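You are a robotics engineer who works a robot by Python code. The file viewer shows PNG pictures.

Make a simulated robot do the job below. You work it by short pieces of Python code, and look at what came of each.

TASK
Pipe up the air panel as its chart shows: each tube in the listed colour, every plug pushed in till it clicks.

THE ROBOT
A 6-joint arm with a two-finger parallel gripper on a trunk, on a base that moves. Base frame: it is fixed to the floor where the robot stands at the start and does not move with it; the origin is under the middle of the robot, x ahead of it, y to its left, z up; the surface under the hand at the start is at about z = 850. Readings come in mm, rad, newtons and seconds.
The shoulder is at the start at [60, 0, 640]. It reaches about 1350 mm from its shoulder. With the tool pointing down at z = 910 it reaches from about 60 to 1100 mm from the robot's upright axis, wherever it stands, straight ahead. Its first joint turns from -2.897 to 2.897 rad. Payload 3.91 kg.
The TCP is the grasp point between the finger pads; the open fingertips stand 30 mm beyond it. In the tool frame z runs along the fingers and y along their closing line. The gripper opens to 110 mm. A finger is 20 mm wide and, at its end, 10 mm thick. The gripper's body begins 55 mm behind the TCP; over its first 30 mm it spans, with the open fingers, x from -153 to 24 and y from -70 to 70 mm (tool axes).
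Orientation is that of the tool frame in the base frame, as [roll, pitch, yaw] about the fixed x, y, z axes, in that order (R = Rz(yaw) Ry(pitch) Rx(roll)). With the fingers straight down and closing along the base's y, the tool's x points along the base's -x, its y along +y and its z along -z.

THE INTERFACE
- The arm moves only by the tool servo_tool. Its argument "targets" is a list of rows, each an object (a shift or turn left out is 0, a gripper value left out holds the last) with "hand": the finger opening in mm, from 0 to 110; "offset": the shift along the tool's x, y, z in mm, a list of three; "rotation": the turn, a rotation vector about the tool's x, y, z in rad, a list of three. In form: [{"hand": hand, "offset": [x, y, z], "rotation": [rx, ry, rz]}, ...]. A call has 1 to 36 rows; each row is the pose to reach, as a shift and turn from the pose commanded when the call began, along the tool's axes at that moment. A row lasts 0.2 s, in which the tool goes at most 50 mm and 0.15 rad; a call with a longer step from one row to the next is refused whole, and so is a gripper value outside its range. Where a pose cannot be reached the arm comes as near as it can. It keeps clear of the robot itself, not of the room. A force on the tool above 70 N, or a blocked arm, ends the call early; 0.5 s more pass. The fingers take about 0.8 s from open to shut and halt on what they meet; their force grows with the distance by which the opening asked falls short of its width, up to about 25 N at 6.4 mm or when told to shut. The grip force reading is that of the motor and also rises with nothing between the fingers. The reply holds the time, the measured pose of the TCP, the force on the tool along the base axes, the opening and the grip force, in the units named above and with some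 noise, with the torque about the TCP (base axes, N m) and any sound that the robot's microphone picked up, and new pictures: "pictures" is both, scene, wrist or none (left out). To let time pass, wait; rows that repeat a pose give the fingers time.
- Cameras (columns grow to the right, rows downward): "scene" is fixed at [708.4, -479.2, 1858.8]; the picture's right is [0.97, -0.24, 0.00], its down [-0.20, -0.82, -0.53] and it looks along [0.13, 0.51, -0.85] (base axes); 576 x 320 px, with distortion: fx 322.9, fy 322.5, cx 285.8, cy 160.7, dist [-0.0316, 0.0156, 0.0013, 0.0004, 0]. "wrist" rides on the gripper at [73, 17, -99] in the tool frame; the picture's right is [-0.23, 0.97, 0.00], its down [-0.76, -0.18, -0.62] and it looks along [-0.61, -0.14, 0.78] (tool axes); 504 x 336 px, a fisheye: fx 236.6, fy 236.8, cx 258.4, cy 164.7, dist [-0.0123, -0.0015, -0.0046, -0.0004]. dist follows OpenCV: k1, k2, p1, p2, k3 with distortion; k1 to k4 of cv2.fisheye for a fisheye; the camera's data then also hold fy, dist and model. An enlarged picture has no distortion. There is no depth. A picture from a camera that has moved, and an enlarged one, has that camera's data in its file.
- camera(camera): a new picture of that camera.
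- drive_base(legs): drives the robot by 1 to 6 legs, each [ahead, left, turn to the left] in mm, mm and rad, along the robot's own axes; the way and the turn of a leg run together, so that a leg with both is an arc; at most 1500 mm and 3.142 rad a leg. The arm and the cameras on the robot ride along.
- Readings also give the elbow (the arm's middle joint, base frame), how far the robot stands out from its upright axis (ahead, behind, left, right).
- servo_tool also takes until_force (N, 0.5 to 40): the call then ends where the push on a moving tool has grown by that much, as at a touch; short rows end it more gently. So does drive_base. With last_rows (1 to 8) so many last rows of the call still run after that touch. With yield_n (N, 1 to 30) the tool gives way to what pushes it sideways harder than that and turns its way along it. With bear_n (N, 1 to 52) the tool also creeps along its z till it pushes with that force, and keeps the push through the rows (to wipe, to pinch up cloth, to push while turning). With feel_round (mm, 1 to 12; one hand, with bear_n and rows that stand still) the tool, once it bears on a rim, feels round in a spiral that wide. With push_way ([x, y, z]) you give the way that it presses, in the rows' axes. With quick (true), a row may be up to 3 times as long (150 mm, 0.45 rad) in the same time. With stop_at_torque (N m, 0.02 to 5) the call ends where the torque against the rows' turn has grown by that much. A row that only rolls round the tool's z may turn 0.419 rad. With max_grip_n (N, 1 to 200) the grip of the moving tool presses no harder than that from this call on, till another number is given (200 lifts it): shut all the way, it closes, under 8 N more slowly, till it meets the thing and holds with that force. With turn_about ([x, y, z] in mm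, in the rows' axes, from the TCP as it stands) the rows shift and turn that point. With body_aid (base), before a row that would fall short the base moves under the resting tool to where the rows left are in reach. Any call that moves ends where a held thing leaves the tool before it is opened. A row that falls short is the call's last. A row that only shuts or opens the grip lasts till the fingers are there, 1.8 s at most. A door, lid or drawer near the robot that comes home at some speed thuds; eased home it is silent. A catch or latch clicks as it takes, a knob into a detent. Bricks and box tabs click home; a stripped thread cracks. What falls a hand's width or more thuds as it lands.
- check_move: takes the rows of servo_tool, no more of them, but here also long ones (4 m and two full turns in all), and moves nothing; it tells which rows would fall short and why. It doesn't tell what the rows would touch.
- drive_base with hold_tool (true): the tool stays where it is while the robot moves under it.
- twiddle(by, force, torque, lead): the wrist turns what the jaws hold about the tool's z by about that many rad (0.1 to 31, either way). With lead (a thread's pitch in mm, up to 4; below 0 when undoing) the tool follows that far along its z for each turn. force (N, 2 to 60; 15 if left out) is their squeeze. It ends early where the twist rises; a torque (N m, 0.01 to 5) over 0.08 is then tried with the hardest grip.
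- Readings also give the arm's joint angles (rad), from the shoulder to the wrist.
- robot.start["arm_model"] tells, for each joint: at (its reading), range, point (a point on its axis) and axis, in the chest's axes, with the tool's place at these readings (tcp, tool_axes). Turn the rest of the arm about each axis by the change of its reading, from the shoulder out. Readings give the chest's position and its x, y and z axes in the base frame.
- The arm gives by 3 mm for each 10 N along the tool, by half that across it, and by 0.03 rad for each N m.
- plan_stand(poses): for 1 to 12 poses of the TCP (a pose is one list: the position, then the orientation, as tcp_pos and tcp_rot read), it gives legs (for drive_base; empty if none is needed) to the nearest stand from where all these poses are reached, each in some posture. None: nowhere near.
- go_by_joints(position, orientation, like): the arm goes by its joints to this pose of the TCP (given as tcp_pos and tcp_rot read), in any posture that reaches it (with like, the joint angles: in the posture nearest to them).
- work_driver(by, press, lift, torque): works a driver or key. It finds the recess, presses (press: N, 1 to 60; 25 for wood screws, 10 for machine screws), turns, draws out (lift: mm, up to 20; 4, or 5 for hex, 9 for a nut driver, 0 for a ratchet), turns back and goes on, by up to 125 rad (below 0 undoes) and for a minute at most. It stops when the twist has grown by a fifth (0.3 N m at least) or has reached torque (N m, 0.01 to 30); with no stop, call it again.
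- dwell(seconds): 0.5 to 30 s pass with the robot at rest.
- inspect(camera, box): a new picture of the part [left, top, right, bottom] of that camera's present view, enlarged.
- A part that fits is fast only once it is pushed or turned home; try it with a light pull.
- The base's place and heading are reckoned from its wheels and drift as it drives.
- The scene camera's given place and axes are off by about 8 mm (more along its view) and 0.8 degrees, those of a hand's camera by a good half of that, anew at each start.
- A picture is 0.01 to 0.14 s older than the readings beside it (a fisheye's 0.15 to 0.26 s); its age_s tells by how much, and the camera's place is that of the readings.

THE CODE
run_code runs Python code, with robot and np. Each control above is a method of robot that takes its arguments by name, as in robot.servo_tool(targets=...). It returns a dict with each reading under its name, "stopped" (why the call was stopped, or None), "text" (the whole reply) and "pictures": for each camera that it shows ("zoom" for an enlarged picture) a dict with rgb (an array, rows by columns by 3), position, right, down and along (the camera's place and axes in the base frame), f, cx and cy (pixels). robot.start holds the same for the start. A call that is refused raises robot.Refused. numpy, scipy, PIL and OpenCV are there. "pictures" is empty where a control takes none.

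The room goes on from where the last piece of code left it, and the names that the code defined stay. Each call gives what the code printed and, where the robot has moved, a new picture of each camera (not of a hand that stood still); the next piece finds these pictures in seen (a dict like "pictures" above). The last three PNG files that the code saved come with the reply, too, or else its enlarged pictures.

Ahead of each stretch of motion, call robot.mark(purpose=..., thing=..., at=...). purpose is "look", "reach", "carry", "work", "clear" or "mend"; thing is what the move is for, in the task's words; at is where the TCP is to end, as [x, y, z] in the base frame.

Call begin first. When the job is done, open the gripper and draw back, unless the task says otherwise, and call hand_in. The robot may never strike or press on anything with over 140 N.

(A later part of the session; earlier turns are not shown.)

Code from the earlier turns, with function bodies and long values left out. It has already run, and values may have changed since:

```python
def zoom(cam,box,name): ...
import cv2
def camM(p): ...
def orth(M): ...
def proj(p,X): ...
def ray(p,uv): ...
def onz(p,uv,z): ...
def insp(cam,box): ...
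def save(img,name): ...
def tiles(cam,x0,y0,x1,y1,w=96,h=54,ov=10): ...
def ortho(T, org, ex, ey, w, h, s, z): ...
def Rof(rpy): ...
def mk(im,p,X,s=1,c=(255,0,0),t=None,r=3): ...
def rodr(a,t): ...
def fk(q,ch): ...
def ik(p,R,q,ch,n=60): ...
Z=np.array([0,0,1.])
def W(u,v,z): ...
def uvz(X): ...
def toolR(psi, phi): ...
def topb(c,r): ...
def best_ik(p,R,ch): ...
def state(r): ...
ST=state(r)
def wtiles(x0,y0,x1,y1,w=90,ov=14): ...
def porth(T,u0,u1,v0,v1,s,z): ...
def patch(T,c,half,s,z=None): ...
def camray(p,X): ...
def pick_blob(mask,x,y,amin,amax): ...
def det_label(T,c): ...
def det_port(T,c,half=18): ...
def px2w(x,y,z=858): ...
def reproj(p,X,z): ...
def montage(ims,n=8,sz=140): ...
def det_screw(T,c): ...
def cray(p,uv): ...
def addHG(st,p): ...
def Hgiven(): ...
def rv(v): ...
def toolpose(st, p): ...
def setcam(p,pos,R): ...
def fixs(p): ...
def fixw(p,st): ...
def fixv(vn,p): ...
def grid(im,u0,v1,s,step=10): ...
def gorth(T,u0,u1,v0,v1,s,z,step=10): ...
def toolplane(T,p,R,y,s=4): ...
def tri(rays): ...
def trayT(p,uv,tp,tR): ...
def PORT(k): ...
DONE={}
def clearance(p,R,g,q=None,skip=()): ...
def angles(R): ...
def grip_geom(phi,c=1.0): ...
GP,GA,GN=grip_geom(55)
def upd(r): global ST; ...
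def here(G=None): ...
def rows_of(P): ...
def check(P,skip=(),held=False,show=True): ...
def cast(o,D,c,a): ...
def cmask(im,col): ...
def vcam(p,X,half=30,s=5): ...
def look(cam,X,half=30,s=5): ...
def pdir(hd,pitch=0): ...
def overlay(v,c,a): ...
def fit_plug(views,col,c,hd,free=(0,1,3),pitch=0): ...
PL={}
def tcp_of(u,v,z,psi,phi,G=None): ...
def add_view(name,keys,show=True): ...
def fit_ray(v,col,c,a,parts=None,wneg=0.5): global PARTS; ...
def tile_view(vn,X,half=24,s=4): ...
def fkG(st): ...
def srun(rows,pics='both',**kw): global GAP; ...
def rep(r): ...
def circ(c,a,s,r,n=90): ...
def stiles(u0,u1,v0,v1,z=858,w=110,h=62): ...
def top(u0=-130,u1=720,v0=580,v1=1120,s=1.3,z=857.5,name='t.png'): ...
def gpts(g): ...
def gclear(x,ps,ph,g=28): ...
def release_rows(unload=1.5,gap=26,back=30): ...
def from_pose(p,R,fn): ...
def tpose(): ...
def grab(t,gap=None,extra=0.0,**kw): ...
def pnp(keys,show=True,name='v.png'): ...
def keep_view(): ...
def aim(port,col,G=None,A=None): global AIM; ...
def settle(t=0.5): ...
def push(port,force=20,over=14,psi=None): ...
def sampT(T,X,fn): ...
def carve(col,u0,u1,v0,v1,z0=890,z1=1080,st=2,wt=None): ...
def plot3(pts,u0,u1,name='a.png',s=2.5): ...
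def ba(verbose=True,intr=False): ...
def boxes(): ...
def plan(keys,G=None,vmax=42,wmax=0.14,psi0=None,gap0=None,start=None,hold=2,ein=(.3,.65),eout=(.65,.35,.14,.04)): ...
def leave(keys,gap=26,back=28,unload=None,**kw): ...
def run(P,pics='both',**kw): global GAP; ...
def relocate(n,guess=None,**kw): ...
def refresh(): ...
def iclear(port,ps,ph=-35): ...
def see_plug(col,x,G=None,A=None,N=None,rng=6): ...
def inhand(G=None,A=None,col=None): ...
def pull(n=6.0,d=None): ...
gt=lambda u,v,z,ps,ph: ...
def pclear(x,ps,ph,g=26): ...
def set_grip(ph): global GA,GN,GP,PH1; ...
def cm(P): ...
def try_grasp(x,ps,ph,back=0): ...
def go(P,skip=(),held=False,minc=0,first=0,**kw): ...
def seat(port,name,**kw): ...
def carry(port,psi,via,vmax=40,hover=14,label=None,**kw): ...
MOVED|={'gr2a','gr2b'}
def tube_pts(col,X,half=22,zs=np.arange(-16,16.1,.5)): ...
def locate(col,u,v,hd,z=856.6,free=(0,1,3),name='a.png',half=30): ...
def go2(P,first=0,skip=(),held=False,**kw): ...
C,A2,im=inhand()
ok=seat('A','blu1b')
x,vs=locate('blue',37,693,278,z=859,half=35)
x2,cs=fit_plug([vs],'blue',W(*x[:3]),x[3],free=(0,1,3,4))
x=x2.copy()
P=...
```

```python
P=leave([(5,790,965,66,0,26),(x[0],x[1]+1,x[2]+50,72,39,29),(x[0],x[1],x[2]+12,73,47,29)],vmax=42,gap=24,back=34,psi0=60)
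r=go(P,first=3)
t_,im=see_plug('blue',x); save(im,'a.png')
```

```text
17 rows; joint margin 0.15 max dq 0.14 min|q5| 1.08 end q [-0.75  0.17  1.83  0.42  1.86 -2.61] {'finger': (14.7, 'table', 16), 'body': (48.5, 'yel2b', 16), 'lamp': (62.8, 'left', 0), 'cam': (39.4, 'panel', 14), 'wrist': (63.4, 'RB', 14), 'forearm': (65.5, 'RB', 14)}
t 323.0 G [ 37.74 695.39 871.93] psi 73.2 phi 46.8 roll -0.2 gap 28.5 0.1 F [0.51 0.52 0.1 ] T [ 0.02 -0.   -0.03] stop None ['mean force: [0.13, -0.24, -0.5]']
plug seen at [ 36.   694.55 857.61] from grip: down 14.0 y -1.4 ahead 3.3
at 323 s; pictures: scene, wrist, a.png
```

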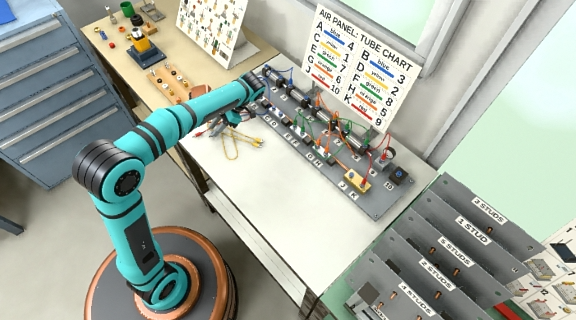

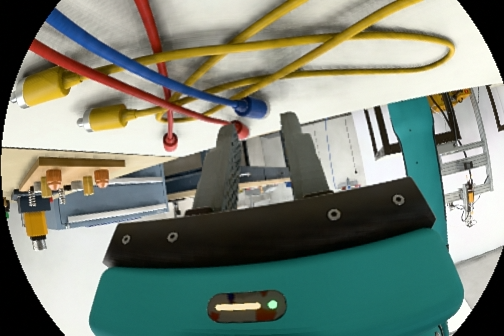

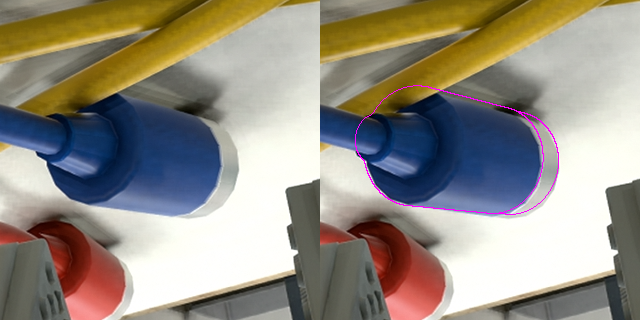

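```python
r=grab(t_+GA*1.5,extra=-1.0,pics='wrist')
C,A2,im=inhand(); save(np.hstack([im,look('wrist',tpose()[0]+tpose()[1]@GP,32,5)['rgb']]),'b.png')
```

```text
t 324.3 G [ 35.05 691.85 859.61] psi 73.2 phi 47.0 roll -0.3 gap 12.6 25.3 F [-0.08  0.49  1.  ] T [-0.01  0.04  0.03] stop None []
in hand: dn 2.00 dy 0.20 r 6.6 pitch -4.0
at 326 s; pictures: scene, wrist, b.png
```

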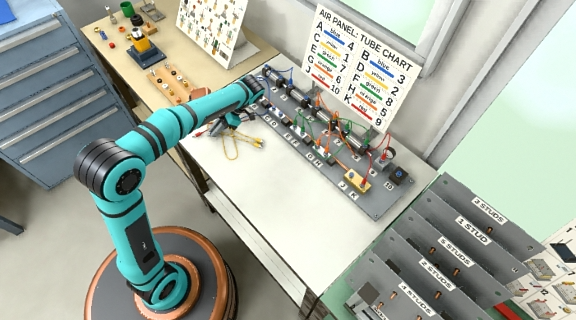

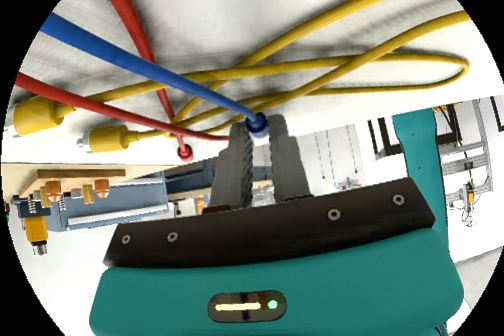

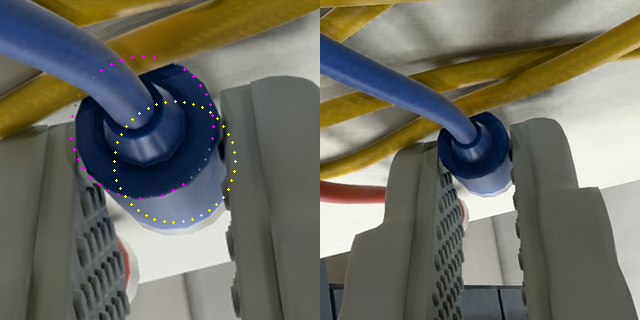

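```python
set_grip(50)
g,psi,phi=here()
r=carry('4',80,[(g[0]+3,g[1]+4,g[2]+55,73,36),(110,850,1140,76,-18),(165,1020,1135,80,-39),(174,1047,1010,80,-40)],psi0=73,vmax=42,hover=16)
save(cv2.resize(insp('scene',[195,55,345,185])['rgb'],None,fx=1.6,fy=1.6,interpolation=cv2.INTER_CUBIC),'c.png')
```

```text
23 rows; joint margin 0.18 max dq 0.13 min|q5| 0.68 end q [-0.65  0.18  1.64 -0.35  0.68 -2.6 ] {'finger': (15.5, 'table', 0), 'body': (52.4, 'yel2b', 0), 'lamp': (46.3, 'PC', 22), 'cam': (47.0, 'panel', 0), 'wrist': (73.2, 'RB', 0), 'forearm': (74.3, 'RB', 0)}
t 331.2 G [ 175.63 1049.16  948.23] psi 79.8 phi -40.1 roll 0.2 gap 12.6 25.3 F [ 0.15 -0.99  0.6 ] T [ 0.01 -0.   -0.02] stop None ['mean force: [-0.16, -0.42, -0.15]']
in hand: dn 1.20 dy 0.20 r 6.6 pitch -2.0
pnp [('L5', 0.3), ('P1', 0.0), ('P2', 0.2)] [ 0.06 -0.14  0.27] [-0.01  0.15 -0.45]
port - pin [ -2.22  -2.16 -16.54] axis [ 0.   -0.01 -1.  ]
at 331 s; pictures: scene, wrist, a.png, c.png
```

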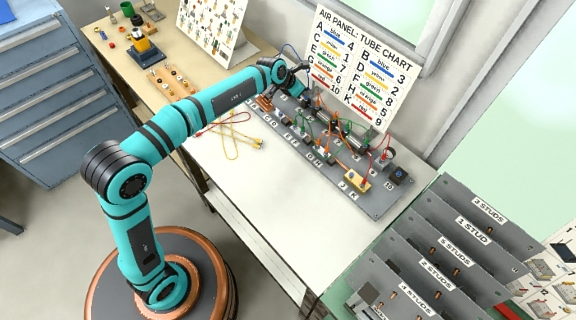

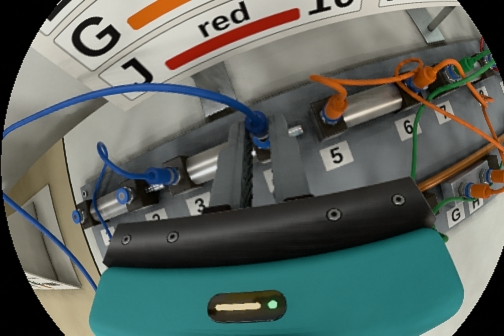

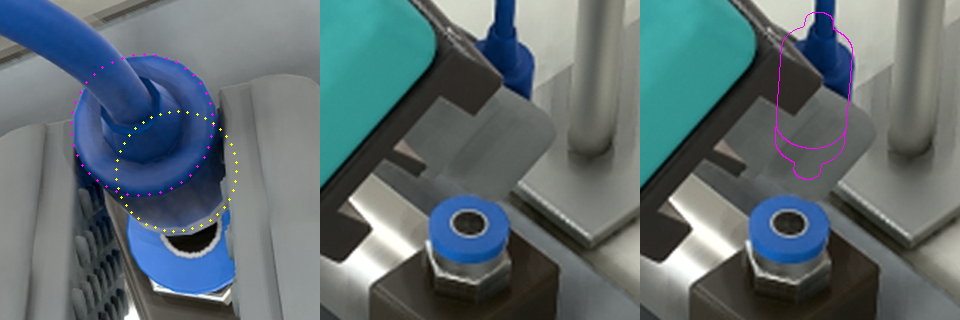

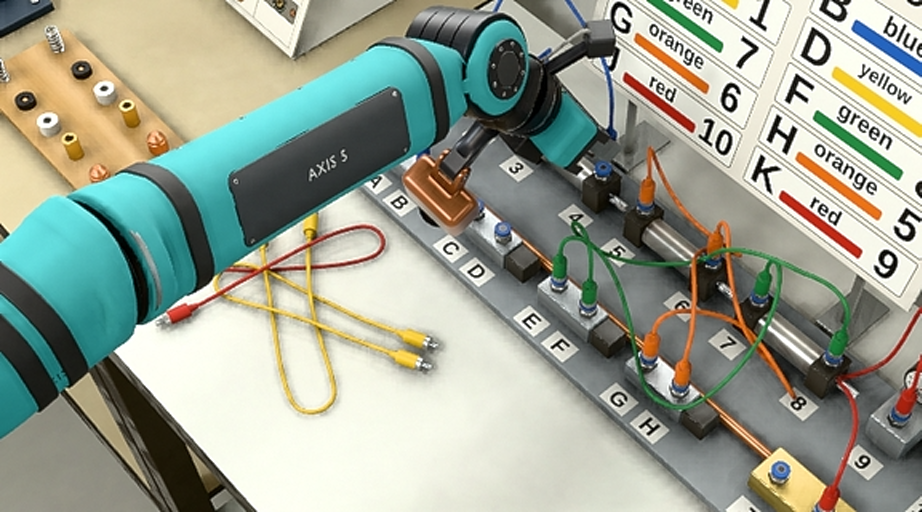

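```python
ok=seat('4','blu1a'); print(ok)
HELD=set()
x=relocate('redL2',(0,647,258),half=26); HELD={'redL2'}
for ph,ps in((55,78),(55,70),(55,64),(52,70),(52,64)): pclear(x,ps,ph); print(try_grasp(x,ps,ph))
for ps in(20,30,40,48): iclear('10',ps)
for ps in(30,45,55): iclear('J',ps)
```

```text
t 334.4 G [ 173.02 1045.71  927.06] psi 79.8 phi -40.9 roll 0.3 gap 12.6 25.4 F [1.95 0.89 3.4 ] T [ 0.13 -0.03 -0.04] stop stopped in row 11: the force on the tool changed by as much as was asked; the commanded pose now lies on the row's line, as far along as the tool got ['heard: snap', "stopped in row 11: the force on the tool changed by as much as was asked; the commanded pose now lies on the row's line, as far along as the tool got"]
pin depth by model 4.6 SNAP
t 335.3 G [ 172.95 1045.6   927.44] psi 79.7 phi -39.9 roll 0.4 gap 12.6 25.4 F [ 1.95 -0.81 -8.  ] T [-0.23 -0.06 -0.07] stop None ['mean force: [2.25, -1.05, -5.52]']
pull -7.0 N, rose 0.4 mm
True
red [ -0.36 646.12 856.02 257.81   0.  ] -101
78 55 margin 0.09 [-0.83  0.18  1.89  0.48  1.91 -2.63] {'finger': (0.0, 'table'), 'cam': (7.8, 'table')}
would fall short: row 1, 2 (row 1: the arm would meet the robot's body; short by 14.0 mm and 0.07 rad; no clea
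70 55 margin 0.14 [-0.8   0.16  1.92  0.55  1.86 -2.54] {'finger': (0.0, 'table'), 'cam': (7.8, 'table')}
every row is in reach
64 55 margin 0.19 [-0.78  0.14  1.94  0.61  1.82 -2.49] {'finger': (0.0, 'table'), 'body': (24.8, 'yel2b'), 'cam': (7.8, 'table')}
every row is in reach
70 52 margin 0.18 [-0.81  0.14  1.92  0.53  1.83 -2.54] {'finger': (0.0, 'table'), 'cam': (16.6, 'table')}
every row is in reach
64 52 margin 0.22 [-0.78  0.12  1.94  0.58  1.79 -2.48] {'finger': (0.0, 'table'), 'cam': (16.6, 'table')}
every row is in reach
10 20 -35 margin 0.95 [-0.2   0.4   1.36 -0.56  1.06 -2.01] {'body': (13.0, 'gauge'), 'lamp': (9.9, 'P8')}
10 30 -35 margin 0.80 [-0.18  0.37  1.41 -0.49  0.95 -2.2 ] {'body': (13.1, 'gauge'), 'lamp': (25.5, 'PJ')}
10 40 -35 margin 0.58 [-0.15  0.34  1.44 -0.4   0.85 -2.42] {'body': (19.9, 'gauge'), 'lamp': (23.0, 'PJ')}
10 48 -35 margin 0.38 [-0.13  0.33  1.47 -0.3   0.79 -2.62] {'lamp': (22.8, 'PJ')}
J 30 -35 margin 0.82 [-0.28  0.13  1.74 -0.57  0.91 -2.03] {'lamp': (24.0, 'PG')}
J 45 -35 margin 0.63 [-0.23  0.1   1.79 -0.43  0.76 -2.37] {}
J 55 -35 margin 0.35 [-0.2   0.08  1.81 -0.29  0.69 -2.65] {}
at 335 s; pictures: scene, wrist, a.png
```

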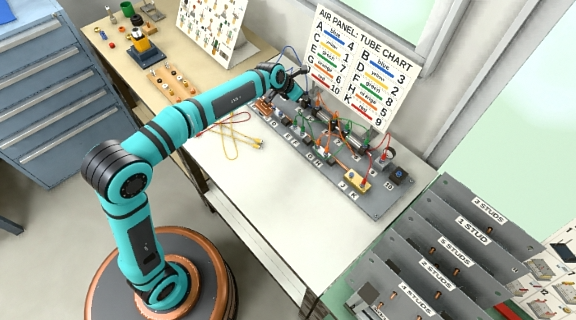

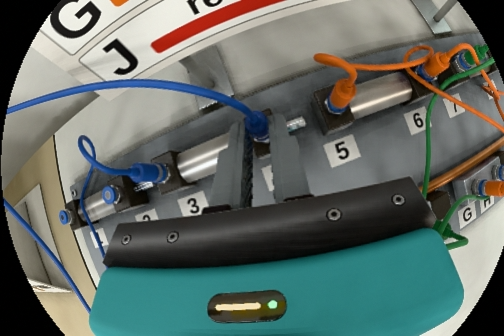

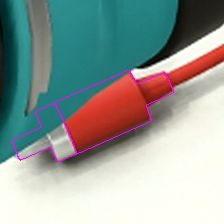

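```python
x=PL['redL2']; x[:4]=[-1.5,646.3,856.3,257.5]; CUR='red'; set_grip(53)
robot.mark(purpose='reach',thing='red tube, first plug',at=tcp_of(x[0],x[1],x[2],68,53))
P=leave([(160,950,1075,78,-32,24),(60,730,1010,70,8,26),(x[0]+1,x[1]+2,x[2]+50,67,44,27),(x[0],x[1],x[2]+11,68,53,27)],vmax=45,back=40,psi0=80)
r=go(P,first=3)
t_,im=see_plug('red',x); save(im,'a.png')
save(cv2.resize(insp('scene',[225,20,365,150])['rgb'],None,fx=1.8,fy=1.8,interpolation=cv2.INTER_CUBIC),'c.png')
```

```text
21 rows; joint margin 0.16 max dq 0.13 min|q5| 0.7 end q [-0.8   0.13  1.91  0.56  1.84 -2.51] {'finger': (11.3, 'table', 20), 'body': (39.0, 'yel2b', 20), 'lamp': (63.9, 'PB', 0), 'cam': (25.0, 'table', 20), 'wrist': (71.5, 'PB', 20), 'forearm': (72.6, 'RB', 20)}
t 340.5 G [ -0.89 646.13 868.32] psi 68.2 phi 52.7 roll -0.2 gap 26.8 0.2 F [-0.14 -0.04  0.  ] T [-0.04 -0.    0.  ] stop None ['mean force: [-0.16, -0.33, -0.2]']
plug seen at [ -0.92 645.7  857.28] from grip: down 11.0 y 0.2 ahead 0.5
at 341 s; pictures: scene, wrist, a.png, c.png
```

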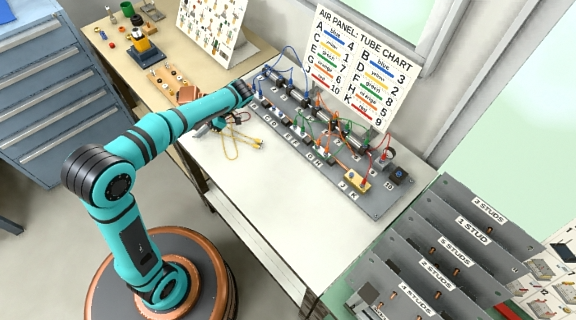

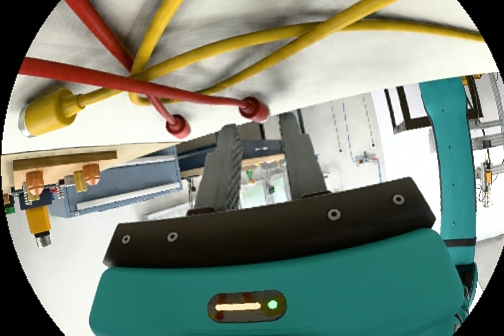

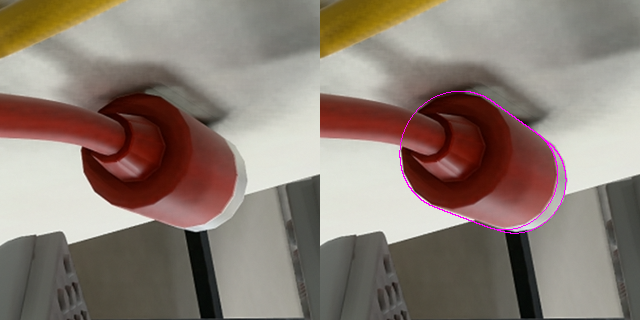

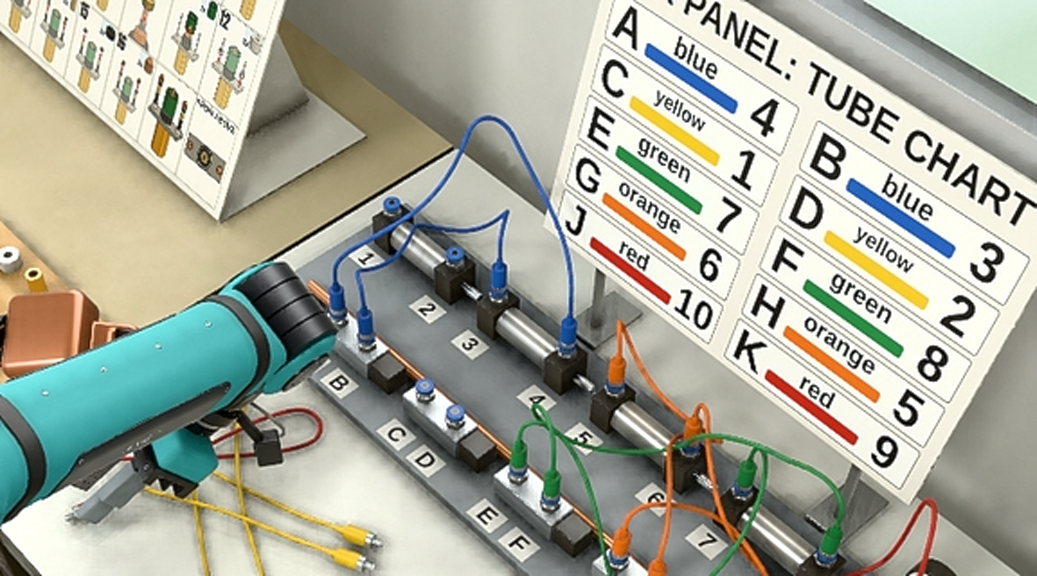

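```python
r=grab(t_+GA*1.5,extra=0.3,pics='wrist')
C,A2,im=inhand(); save(im,'b.png')
if 12<r['finger_gap']<13.3:
    g,psi,phi=here()
    robot.mark(purpose='carry',thing='red tube, drawn out of the pile, to port J',at=tcp_of(*uvz(PORT('J')+Z*13),45,-37))
    P=plan([(g[0],g[1]+6,g[2]+55,67,40,0),(0,700,1080,62,-12,0),(5,735,1250,56,-44,0)],vmax=36,psi0=68)
    r=go(P,held=True)
    save(cv2.resize(insp('scene',[175,80,295,190])['rgb'],None,fx=1.8,fy=1.8,interpolation=cv2.INTER_CUBIC),'a.png')
    save(look('wrist',W(40,750,880),170,2)['rgb'],'c.png')
```

```text
t 341.8 G [ -1.72 643.64 855.79] psi 68.2 phi 52.8 roll -0.1 gap 12.7 24.7 F [-0.06 -0.54 -0.1 ] T [-0.   -0.01 -0.04] stop None []
in hand: dn -0.70 dy 0.20 r 6.9 pitch -1.0
19 rows; joint margin 0.19 max dq 0.13 min|q5| 1.51 end q [-1.22 -0.08  1.4  -0.74  1.58 -1.92] {'finger': (9.6, 'table', 0), 'body': (41.5, 'yel2b', 0), 'lamp': (162.1, 'redL1', 0), 'cam': (29.6, 'table', 0), 'wrist': (79.4, 'PB', 0), 'forearm': (81.5, 'RB', 0)}
t 346.4 G [   6.87  734.85 1250.77] psi 55.8 phi -43.8 roll -0.1 gap 12.6 25.2 F [ 0.14  0.26 -0.8 ] T [-0.04  0.01  0.05] stop None ['mean force: [0.16, 0.17, -0.23]']
at 347 s; pictures: scene, wrist, b.png, a.png, c.png
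```

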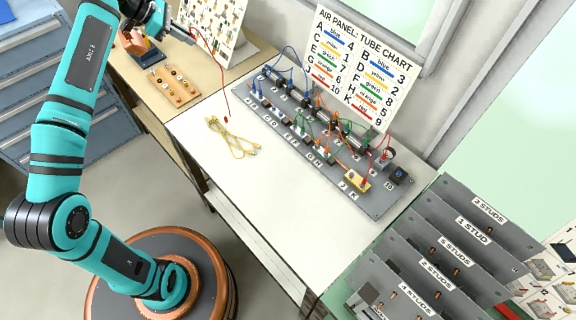

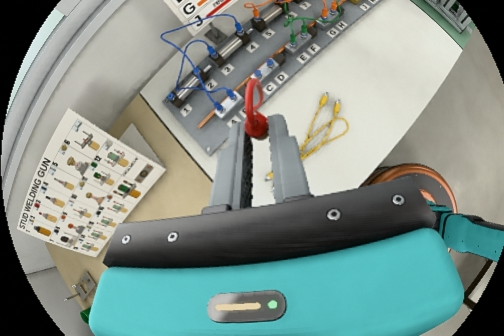

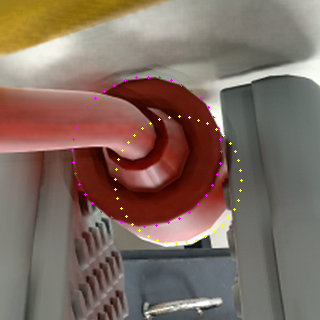

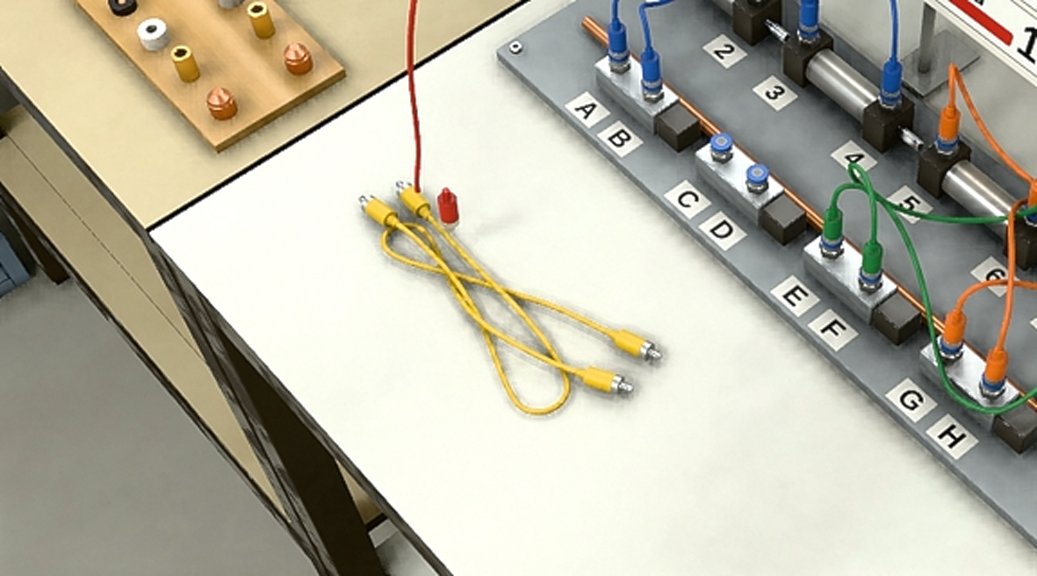

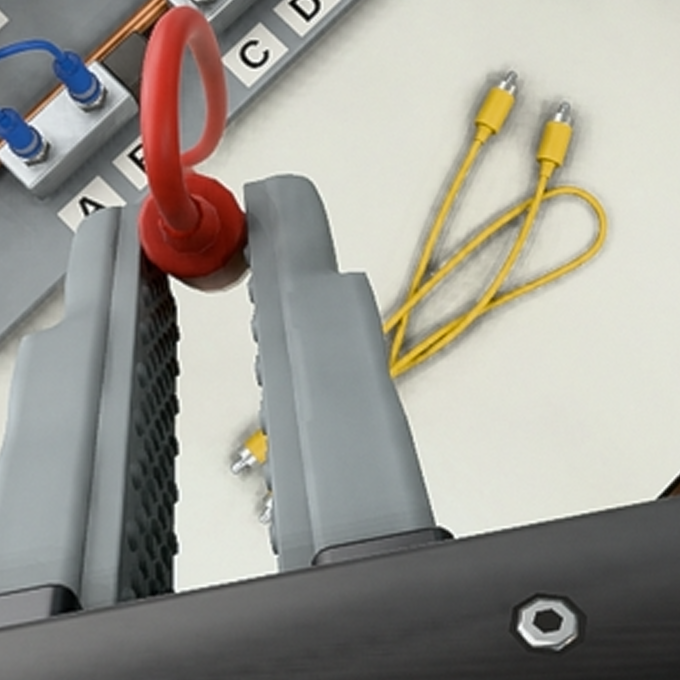

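```python
import inspect as _i
print(here(), HELD, CUR, DONE)
```

```text
(array([   6.87,  734.85, 1250.77]), np.float64(55.8468171550967), np.float64(-43.80712045354114)) {'redL2'} red {'G': 'or2b', '6': 'or2a', '7': 'gr1a', 'E': 'gr1b', 'K': 'redRb', '9': 'redRa', 'F': 'gr2a', '8': 'gr2b', 'H': 'or1b', '5': 'or1a', 'B': 'blu2a', '3': 'blu2b', 'A': 'blu1b', '4': 'blu1a'}
at 347 s; pictures: none, as the robot has not moved
```

```python
im=top()
r=robot.camera(camera='scene'); save(r['pictures']['scene']['rgb'],'s.png')
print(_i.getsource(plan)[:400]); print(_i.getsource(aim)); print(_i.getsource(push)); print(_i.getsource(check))
print(ST['q'], ST['F'])
```

```text
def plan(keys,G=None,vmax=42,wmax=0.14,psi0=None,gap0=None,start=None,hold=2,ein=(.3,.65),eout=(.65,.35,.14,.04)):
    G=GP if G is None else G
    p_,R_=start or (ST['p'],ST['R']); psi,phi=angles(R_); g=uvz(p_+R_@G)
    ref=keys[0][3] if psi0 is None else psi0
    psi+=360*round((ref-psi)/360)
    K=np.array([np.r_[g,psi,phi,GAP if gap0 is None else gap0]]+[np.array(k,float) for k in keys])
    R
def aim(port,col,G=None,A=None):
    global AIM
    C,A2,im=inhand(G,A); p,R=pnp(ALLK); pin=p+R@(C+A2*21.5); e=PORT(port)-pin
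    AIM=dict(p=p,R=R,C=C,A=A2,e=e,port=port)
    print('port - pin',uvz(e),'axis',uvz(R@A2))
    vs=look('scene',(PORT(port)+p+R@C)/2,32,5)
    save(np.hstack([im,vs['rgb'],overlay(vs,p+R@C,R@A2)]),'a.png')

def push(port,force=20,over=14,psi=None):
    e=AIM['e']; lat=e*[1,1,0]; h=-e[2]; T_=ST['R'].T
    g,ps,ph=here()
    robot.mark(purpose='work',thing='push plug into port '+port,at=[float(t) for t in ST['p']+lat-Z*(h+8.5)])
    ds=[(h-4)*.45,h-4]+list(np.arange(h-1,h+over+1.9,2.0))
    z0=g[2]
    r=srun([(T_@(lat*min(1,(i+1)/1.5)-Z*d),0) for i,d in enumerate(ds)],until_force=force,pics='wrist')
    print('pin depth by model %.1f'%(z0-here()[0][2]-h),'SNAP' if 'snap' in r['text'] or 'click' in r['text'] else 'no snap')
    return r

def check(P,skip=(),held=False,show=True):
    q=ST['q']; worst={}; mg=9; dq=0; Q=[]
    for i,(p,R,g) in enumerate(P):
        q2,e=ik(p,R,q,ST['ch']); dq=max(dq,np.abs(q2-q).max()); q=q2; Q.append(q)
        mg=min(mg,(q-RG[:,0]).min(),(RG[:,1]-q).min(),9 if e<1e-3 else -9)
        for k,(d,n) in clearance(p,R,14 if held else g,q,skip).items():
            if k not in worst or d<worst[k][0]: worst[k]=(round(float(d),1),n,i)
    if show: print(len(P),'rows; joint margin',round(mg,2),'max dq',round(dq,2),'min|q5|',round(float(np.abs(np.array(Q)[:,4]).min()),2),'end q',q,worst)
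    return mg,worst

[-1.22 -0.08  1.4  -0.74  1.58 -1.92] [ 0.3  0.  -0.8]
at 353 s; pictures: t.png, s.png
```

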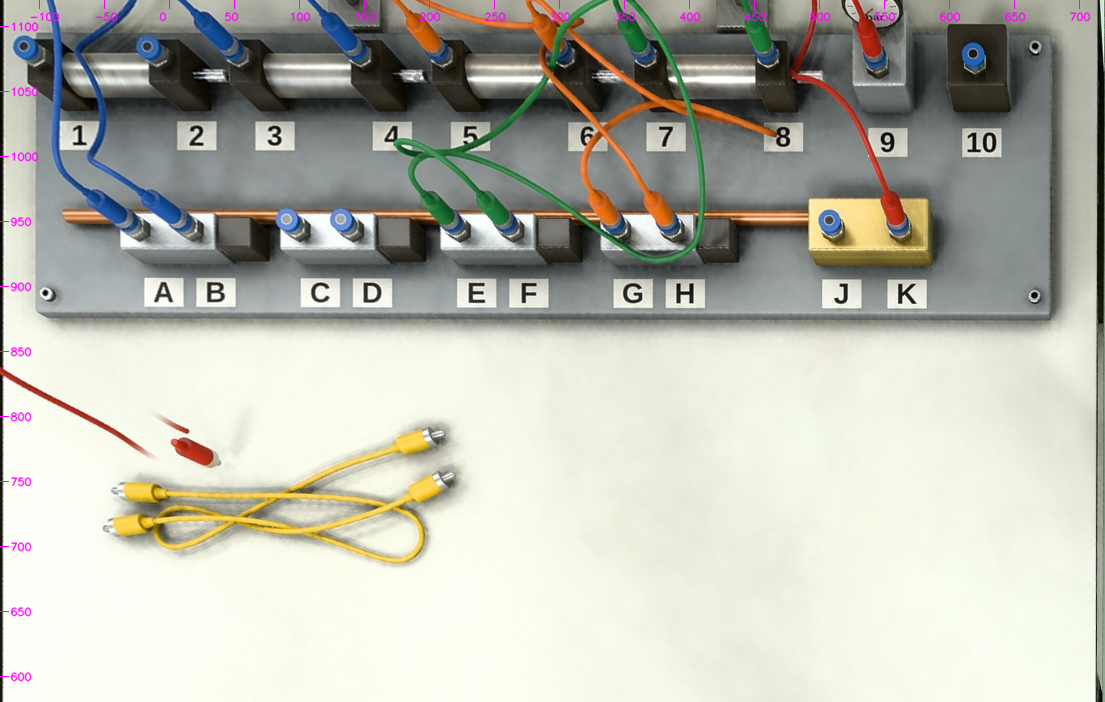

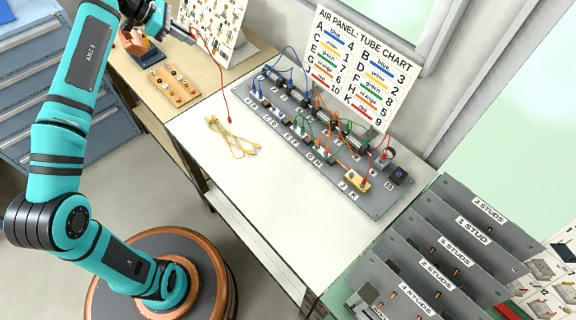

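```python
p=uvz(PORT('J'))
robot.mark(purpose='carry',thing='red tube plug to port J',at=tcp_of(p[0],p[1],p[2]+13,45,-37))
P=plan([(70,712,1275,52,-42,0),(380,650,1280,33,-40,0),(590,640,1268,23,-38,0),(625,650,1232,22,-37,0)],vmax=30,psi0=56,ein=(.15,.35,.6,.85),eout=(.85,.65,.45,.28,.14,.04))
r=go(P,held=True)
print(here())
```

```text
30 rows; joint margin 0.37 max dq 0.08 min|q5| 1.3 end q [ 0.06 -0.19  1.51 -0.38  1.3  -2.5 ] {'finger': (217.9, 'studs', 27), 'body': (288.4, 'studs', 29), 'lamp': (307.7, 'studs', 29), 'cam': (362.9, 'studs', 27), 'wrist': (355.0, 'studs', 27), 'forearm': (388.9, 'studs', 29)}
t 360.1 G [ 625.09  651.49 1232.16] psi 22.3 phi -37.3 roll 0.0 gap 12.6 25.0 F [-0.18  0.09 -1.  ] T [-0.02 -0.01  0.03] stop None ['mean force: [-0.24, 0.22, -0.21]']
(array([ 625.09,  651.49, 1232.16]), np.float64(22.30965925378905), np.float64(-37.29381556195773))
at 360 s; pictures: scene, wrist
```

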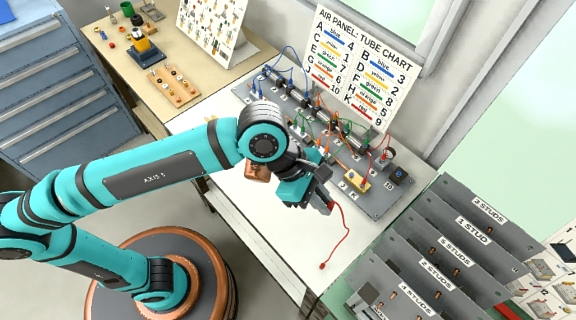

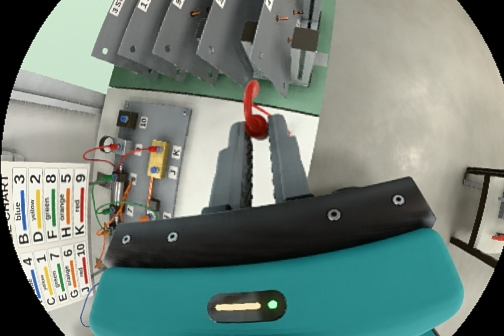

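```python
a=look('scene',W(660,650,900),90,3); b=look('wrist',W(660,650,900),90,3)
save(np.hstack([a['rgb'],b['rgb']]),'a.png')
def ray(v,px):
    d=v['along']+v['right']*(px[0]-v['cx'])/v['f']+v['down']*(px[1]-v['cy'])/v['f']; return v['position'],d/np.linalg.norm(d)
print(a['rgb'].shape,b['rgb'].shape)
_a,_b=a,b
```

```text
(540, 540, 3) (540, 540, 3)
at 360 s; pictures: a.png
```

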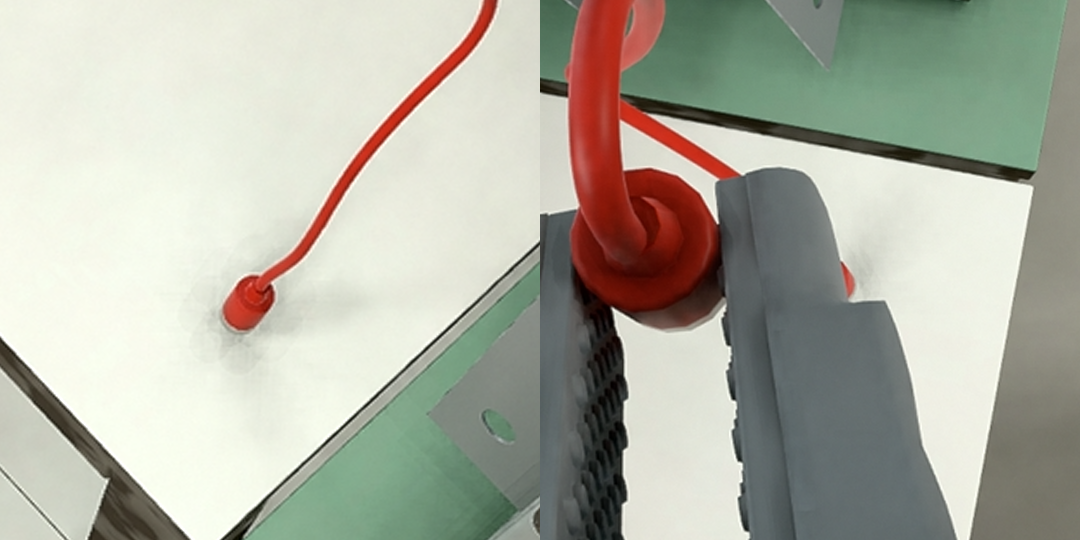

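```python
r=carry('J',45,[(622,662,1208,23,-37),(588,732,1176,30,-37),(540,850,1080,42,-37),(520,918,995,45,-37)],vmax=28,psi0=22)
```

```text
22 rows; joint margin 0.51 max dq 0.04 min|q5| 0.77 end q [-0.24  0.09  1.77 -0.46  0.77 -2.35] {'finger': (24.3, 'PJ', 21), 'body': (49.1, 'RH', 19), 'lamp': (66.9, 'PG', 19), 'cam': (151.0, 'RK', 19), 'wrist': (111.1, 'RH', 19), 'forearm': (144.3, 'RH', 19)}
t 364.6 G [516.4  929.11 937.41] psi 45.0 phi -36.7 roll -0.3 gap 12.6 25.1 F [ 1.38 -0.39 -0.3 ] T [ 0.01 -0.    0.03] stop None ['mean force: [0.45, -0.12, -0.35]']
in hand: dn -0.60 dy 0.05 r 6.9 pitch -1.0
pnp [('L9', 0.4), ('LK', 0.4)] [ 0.01 -0.36  0.11] [-0.02  0.   -0.5 ]
port - pin [  2.39  -0.95 -15.58] axis [-0.01  0.   -1.  ]
at 365 s; pictures: scene, wrist, a.png
```

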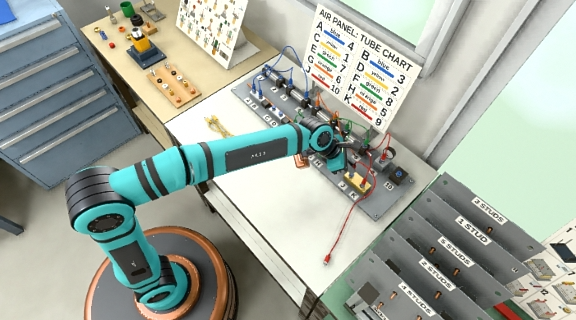

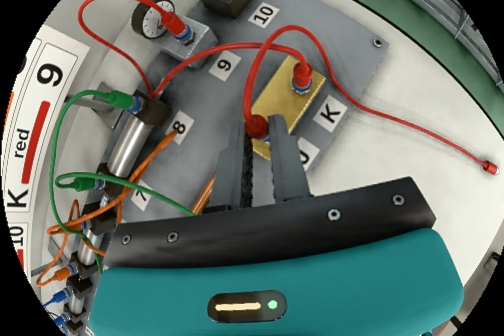

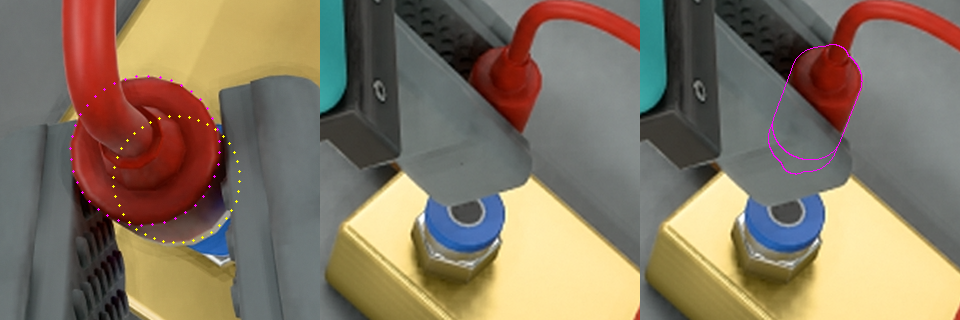

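```python
print(seat('J','redL2'))
x=relocate('redL1',(655,660,-60),half=45,name='b.png'); print(x)
```

```text
t 367.1 G [519.2  926.87 912.43] psi 45.1 phi -37.7 roll -0.4 gap 12.6 25.4 F [ 1.62  4.12 17.8 ] T [ 0.28 -0.32  0.07] stop None ['heard: snap']
pin depth by model 9.4 SNAP
t 367.9 G [519.17 928.76 913.36] psi 44.9 phi -36.4 roll -0.1 gap 12.6 24.8 F [ 1.1  -2.62 -8.  ] T [-0.16  0.03 -0.03] stop None ['mean force: [-0.97, -1.59, -2.88]']
pull -7.0 N, rose 0.9 mm
True
red [628.02 687.33 856.08 -45.     0.  ] 0
Traceback (most recent call last):
  File "code123", line 2, in <module>
    x=relocate('redL1',(655,660,-60),half=45,name='b.png'); print(x)
  File "code39", line 87, in relocate
    x,vs=locate(COL[n[:3]],x_[0],x_[1],x_[3],z=x_[2],**kw); PL[n]=x; CAL['pts'].pop('_',None); MOVED.add(n); return x
         ~~~~~~^^^^^^^^^^^^^^^^^^^^^^^^^^^^^^^^^^^^^^^^^^^
  File "code85", line 14, in locate
    assert cs<-100,'plug not found'
           ^^^^^^^
AssertionError: plug not found
at 368 s; pictures: scene, wrist, b.png
```

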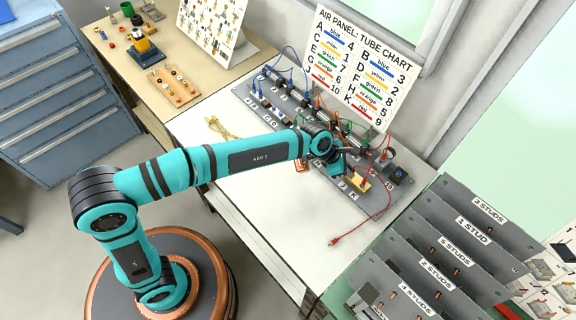

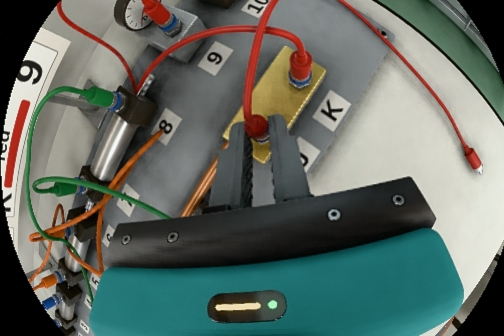

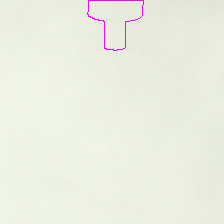

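```python
im=top(420,730,580,1120,1.6)
```

```text
at 368 s; pictures: t.png
```

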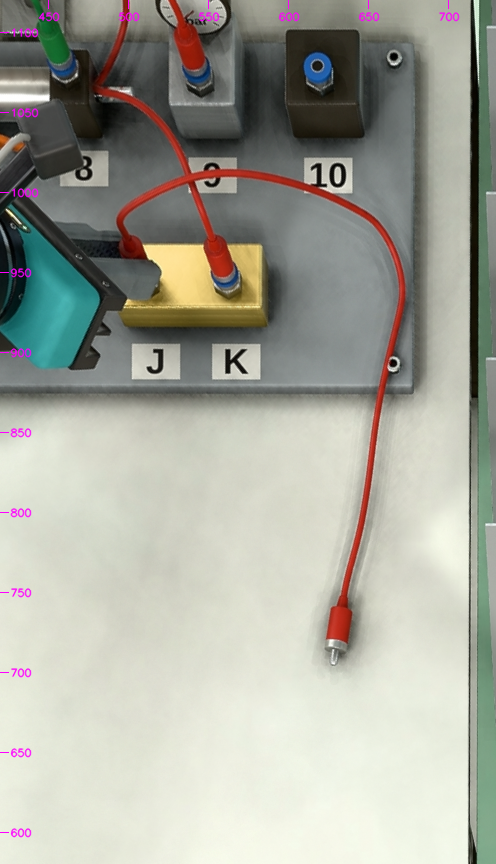

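```python
x=relocate('redL1',(631,728,-99),half=35,name='b.png'); print(x)
for ps in (85,90,95,100,105):
    for ph in (55,):
        pclear(x,ps,ph)
for ps in (80,85,90,95,100,110):
    iclear('10',ps,-35)
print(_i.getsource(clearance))
```

```text
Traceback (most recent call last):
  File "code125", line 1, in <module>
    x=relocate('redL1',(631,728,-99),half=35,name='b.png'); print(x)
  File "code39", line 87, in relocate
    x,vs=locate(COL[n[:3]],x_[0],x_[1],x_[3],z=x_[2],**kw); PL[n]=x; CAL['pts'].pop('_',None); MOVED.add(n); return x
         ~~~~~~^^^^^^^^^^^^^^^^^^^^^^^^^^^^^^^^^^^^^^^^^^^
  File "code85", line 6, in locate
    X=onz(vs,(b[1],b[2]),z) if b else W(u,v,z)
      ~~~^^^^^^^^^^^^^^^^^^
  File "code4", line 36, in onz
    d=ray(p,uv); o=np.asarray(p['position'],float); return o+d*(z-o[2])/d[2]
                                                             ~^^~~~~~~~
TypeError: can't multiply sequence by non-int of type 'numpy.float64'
at 368 s; pictures: 1021_zoom.png
```

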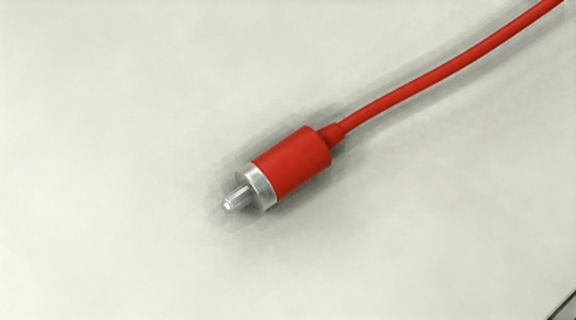

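```python
import linecache
src=linecache.getlines('code4'); print(''.join(src[:45]))
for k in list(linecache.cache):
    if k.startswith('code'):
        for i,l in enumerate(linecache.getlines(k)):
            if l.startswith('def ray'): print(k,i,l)
```

```text
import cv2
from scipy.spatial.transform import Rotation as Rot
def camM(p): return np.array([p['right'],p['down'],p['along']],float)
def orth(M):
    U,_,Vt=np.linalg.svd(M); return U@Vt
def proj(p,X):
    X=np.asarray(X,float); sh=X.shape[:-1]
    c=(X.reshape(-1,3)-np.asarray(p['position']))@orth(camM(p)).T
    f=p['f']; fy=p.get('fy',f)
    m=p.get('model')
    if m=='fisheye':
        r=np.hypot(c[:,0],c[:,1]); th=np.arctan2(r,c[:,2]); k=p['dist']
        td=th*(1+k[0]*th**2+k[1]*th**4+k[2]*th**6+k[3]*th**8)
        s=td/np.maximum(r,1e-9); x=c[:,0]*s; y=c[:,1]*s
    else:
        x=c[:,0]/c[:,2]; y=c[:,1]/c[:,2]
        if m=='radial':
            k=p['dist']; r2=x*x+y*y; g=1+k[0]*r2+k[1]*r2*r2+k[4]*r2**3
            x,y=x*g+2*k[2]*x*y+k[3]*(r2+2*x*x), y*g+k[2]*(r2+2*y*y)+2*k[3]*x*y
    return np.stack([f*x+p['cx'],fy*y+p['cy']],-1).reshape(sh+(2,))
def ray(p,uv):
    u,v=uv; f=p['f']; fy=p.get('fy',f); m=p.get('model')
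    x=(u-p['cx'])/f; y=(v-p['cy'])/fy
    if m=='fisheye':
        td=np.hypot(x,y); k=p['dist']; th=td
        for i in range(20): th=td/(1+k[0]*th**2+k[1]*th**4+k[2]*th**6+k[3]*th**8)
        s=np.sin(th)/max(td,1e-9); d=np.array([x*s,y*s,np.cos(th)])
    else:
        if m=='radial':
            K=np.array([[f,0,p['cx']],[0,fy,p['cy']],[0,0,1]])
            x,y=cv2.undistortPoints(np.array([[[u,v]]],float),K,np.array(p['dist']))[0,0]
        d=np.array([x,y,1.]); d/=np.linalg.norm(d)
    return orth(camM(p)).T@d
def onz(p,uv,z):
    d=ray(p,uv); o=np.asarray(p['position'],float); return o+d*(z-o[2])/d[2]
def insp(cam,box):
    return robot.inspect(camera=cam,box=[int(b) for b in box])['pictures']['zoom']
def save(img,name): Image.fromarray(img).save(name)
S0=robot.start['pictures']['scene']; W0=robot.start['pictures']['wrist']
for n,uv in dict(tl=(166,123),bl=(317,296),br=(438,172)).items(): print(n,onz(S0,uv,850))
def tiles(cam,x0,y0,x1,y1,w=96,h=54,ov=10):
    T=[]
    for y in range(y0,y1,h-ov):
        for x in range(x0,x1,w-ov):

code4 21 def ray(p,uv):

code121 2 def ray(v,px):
at 368 s; pictures: none, as the robot has not moved
```

```python
exec(''.join(src[20:34]))
x=relocate('redL1',(631,728,-99),half=35,name='b.png'); print(x)
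for ps in (85,90,95,100,105):
    pclear(x,ps,55)
for ps in (80,85,90,95,100,110):
    iclear('10',ps,-35)
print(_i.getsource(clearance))
```

```text
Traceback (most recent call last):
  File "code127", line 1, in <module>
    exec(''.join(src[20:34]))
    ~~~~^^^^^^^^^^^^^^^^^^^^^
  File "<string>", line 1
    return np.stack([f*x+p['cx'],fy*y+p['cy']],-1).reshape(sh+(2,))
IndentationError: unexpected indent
at 368 s; pictures: none, as the robot has not moved
```

```python
i0=[i for i,l in enumerate(src) if l.startswith('def ray')][0]; i1=[i for i,l in enumerate(src) if l.startswith('def onz')][0]
exec(''.join(src[i0:i1]))
x=relocate('redL1',(631,728,-99),half=35,name='b.png'); print(x)
for ps in (85,90,95,100,105):
    pclear(x,ps,55)
for ps in (80,85,90,95,100,110):
    iclear('10',ps,-35)
```

```text
red [631.39 726.91 856.08 -98.91   0.  ] -150
[631.39 726.91 856.08 -98.91   0.  ]
85 55 margin -0.05 [ 0.02  0.41  1.56 -0.38  2.05  2.71] {'finger': (-0.1, 'redL1'), 'body': (16.6, 'studs'), 'cam': (-5.1, 'panel'), 'wrist': (12.8, 'studs'), 'forearm': (18.4, 'studs')}
90 55 margin -0.02 [-0.    0.4   1.58 -0.44  2.02  2.65] {'finger': (-0.0, 'redL1'), 'cam': (-5.1, 'panel'), 'forearm': (20.6, 'RK')}
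95 55 margin 0.02 [-0.02  0.38  1.6  -0.49  1.99  2.59] {'finger': (-0.1, 'redL1'), 'cam': (-5.1, 'panel'), 'wrist': (15.3, 'RK'), 'forearm': (9.7, 'RK')}
100 55 margin 0.06 [-0.04  0.37  1.62 -0.54  1.95  2.53] {'finger': (-0.1, 'redL1'), 'cam': (-5.1, 'panel'), 'wrist': (14.4, 'RK'), 'forearm': (1.6, 'RK')}
105 55 margin 0.10 [-0.06  0.35  1.65 -0.59  1.91  2.48] {'finger': (-0.1, 'redL1'), 'cam': (-5.1, 'panel'), 'wrist': (13.3, 'RK'), 'forearm': (-2.7, 'RK')}
10 80 -35 margin 0.26 [-0.03  0.32  1.48  0.23  0.77  2.74] {'lamp': (27.5, 'PK')}
10 85 -35 margin 0.39 [-0.02  0.33  1.47  0.3   0.79  2.61] {}
10 90 -35 margin 0.52 [-0.01  0.34  1.45  0.37  0.83  2.48] {}
10 95 -35 margin 0.64 [0.01 0.35 1.44 0.42 0.87 2.36] {'body': (24.2, 'studs'), 'lamp': (28.7, 'studs')}
10 100 -35 margin 0.75 [0.02 0.36 1.42 0.47 0.92 2.25] {'body': (16.4, 'studs'), 'lamp': (11.4, 'studs')}
10 110 -35 margin 0.94 [0.04 0.39 1.38 0.54 1.03 2.06] {'body': (2.8, 'studs'), 'lamp': (-21.0, 'studs')}
at 368 s; pictures: b.png
```

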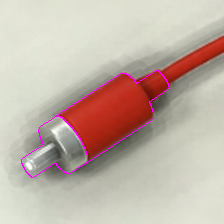

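```python
for ps,ph in ((95,50),(98,50),(101,50),(98,48),(101,48),(98,52)):
    pclear(x,ps,ph)
for ps in (85,88,92):
    iclear('10',ps,-40)
print(boxes()['RK'],boxes()['studs'],boxes().get('RJ'),boxes()['panel'])
```

```text
95 50 margin 0.08 [-0.01  0.36  1.61 -0.45  1.93  2.59] {'finger': (-0.1, 'redL1'), 'cam': (8.9, 'panel')}
98 50 margin 0.10 [-0.02  0.35  1.62 -0.48  1.91  2.55] {'finger': (-0.1, 'redL1'), 'cam': (8.9, 'panel'), 'forearm': (21.5, 'RK')}
101 50 margin 0.12 [-0.03  0.34  1.63 -0.51  1.88  2.52] {'finger': (-0.1, 'redL1'), 'cam': (8.9, 'panel'), 'wrist': (22.1, 'RK'), 'forearm': (18.5, 'RK')}
98 48 margin 0.13 [-0.02  0.34  1.62 -0.46  1.88  2.55] {'finger': (-0.1, 'redL1'), 'cam': (14.0, 'panel')}
101 48 margin 0.15 [-0.03  0.33  1.64 -0.49  1.86  2.52] {'finger': (-0.1, 'redL1'), 'cam': (14.0, 'panel')}
98 52 margin 0.08 [-0.03  0.36  1.62 -0.5   1.93  2.55] {'finger': (-0.1, 'redL1'), 'cam': (3.7, 'panel'), 'wrist': (21.0, 'RK'), 'forearm': (14.6, 'RK')}
10 85 -40 margin 0.47 [-0.01  0.3   1.52  0.39  0.69  2.53] {}
10 88 -40 margin 0.55 [-0.    0.31  1.51  0.44  0.72  2.45] {}
10 92 -40 margin 0.66 [0.01 0.32 1.5  0.49 0.76 2.34] {'body': (28.9, 'studs')}
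([np.float64(565.2143472064952), np.float64(924.3765608872657), 850.0], [np.float64(571.2143472064952), np.float64(930.3765608872657), np.float64(937.4323742203535)]) ([728, 560, 700], [1300, 1200, 1030]) ([np.float64(515.2479437747083), np.float64(924.3593663821299), 850.0], [np.float64(521.2479437747083), np.float64(930.3593663821299), np.float64(937.4412481453938)]) ([-97, 873, 850.0], [675, 1096, 863])
at 368 s; pictures: none, as the robot has not moved
```

```python
G_old=(GP,GA,GN,PH1)
HELD={'redL1'}; CUR='red'
g0,ps0,ph0=here()
set_grip(50)
keys=[(470,835,1030,25,-25,26),(490,750,1075,-55,-3,28),(545,705,1075,-160,10,28),(610,705,1000,-232,28,28),(x[0],x[1],x[2]+48,-262,43,28),(x[0],x[1],x[2]+11,-262,50,28)]
P=leave(keys,back=35,psi0=45,wmax=0.145)
print(len(P)); check(P[3:])
print(cm(P[2::2]+[P[-1]])[:600])
t_=P[-1]; print(cm(P[2::2]+[(t_[0]-Z*12,t_[1],28)])[:300])
```

```text
49
46 rows; joint margin 0.08 max dq 0.16 min|q5| 0.79 end q [-0.02  0.35  1.61 -0.48  1.92  2.55] {'finger': (11.1, 'table', 45), 'body': (32.6, 'studs', 39), 'lamp': (39.8, 'studs', 41), 'cam': (19.9, 'panel', 45), 'wrist': (35.2, 'RK', 43), 'forearm': (31.0, 'RK', 43)}
would fall short: row 14, 15, 16, 17, 18, 19, 20, 21, 22, 23, 24, 25 (row 14: joint 6 at its end (1 is at the shoulder); short by 6.0 mm and 2.635 rad; another posture of the arm reaches the last pose; with body_aid the robot looks for a place from which the rows are in reach)
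would fall short: row 14, 15, 16, 17, 18, 19, 20, 21, 22, 23, 24, 25 (row 14: joint 6 at its end (1 is at the shoulder); short by 6.0 mm and 2.635 rad; another posture of the arm reaches the last pose; with body_aid the robot looks for a place from which the rows are in reach)
at 368 s; pictures: scene, wrist
```

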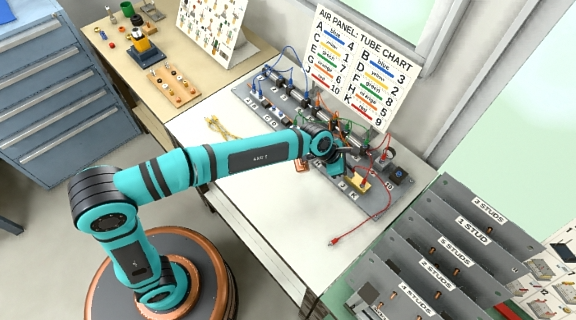

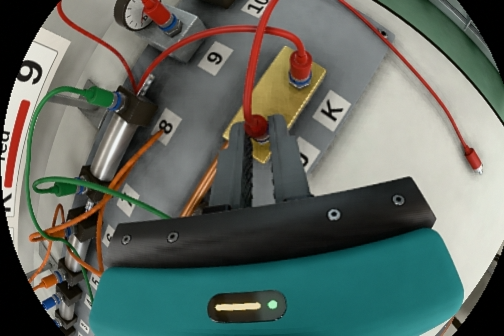

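```python
def cmu(P):
    T=rows_of(P); prev=np.zeros(3)
    for t in T:
        r_=np.array(t['rotation']); n=np.linalg.norm(r_)
        if n>1e-6:
            r2=r_*(1-2*np.pi/n)
            if np.linalg.norm(r2-prev)<np.linalg.norm(r_-prev): r_=r2
        t['rotation']=[float(k) for k in r_]; prev=r_
    return robot.check_move(targets=T)['text']
print(cmu(P[2::2]+[P[-1]])[:600])
t_=P[-1]; print(cmu(P[2::2]+[(t_[0]-Z*12,t_[1],28)])[:400])
```

```text
every row is in reach
every row is in reach
at 368 s; pictures: scene, wrist
```

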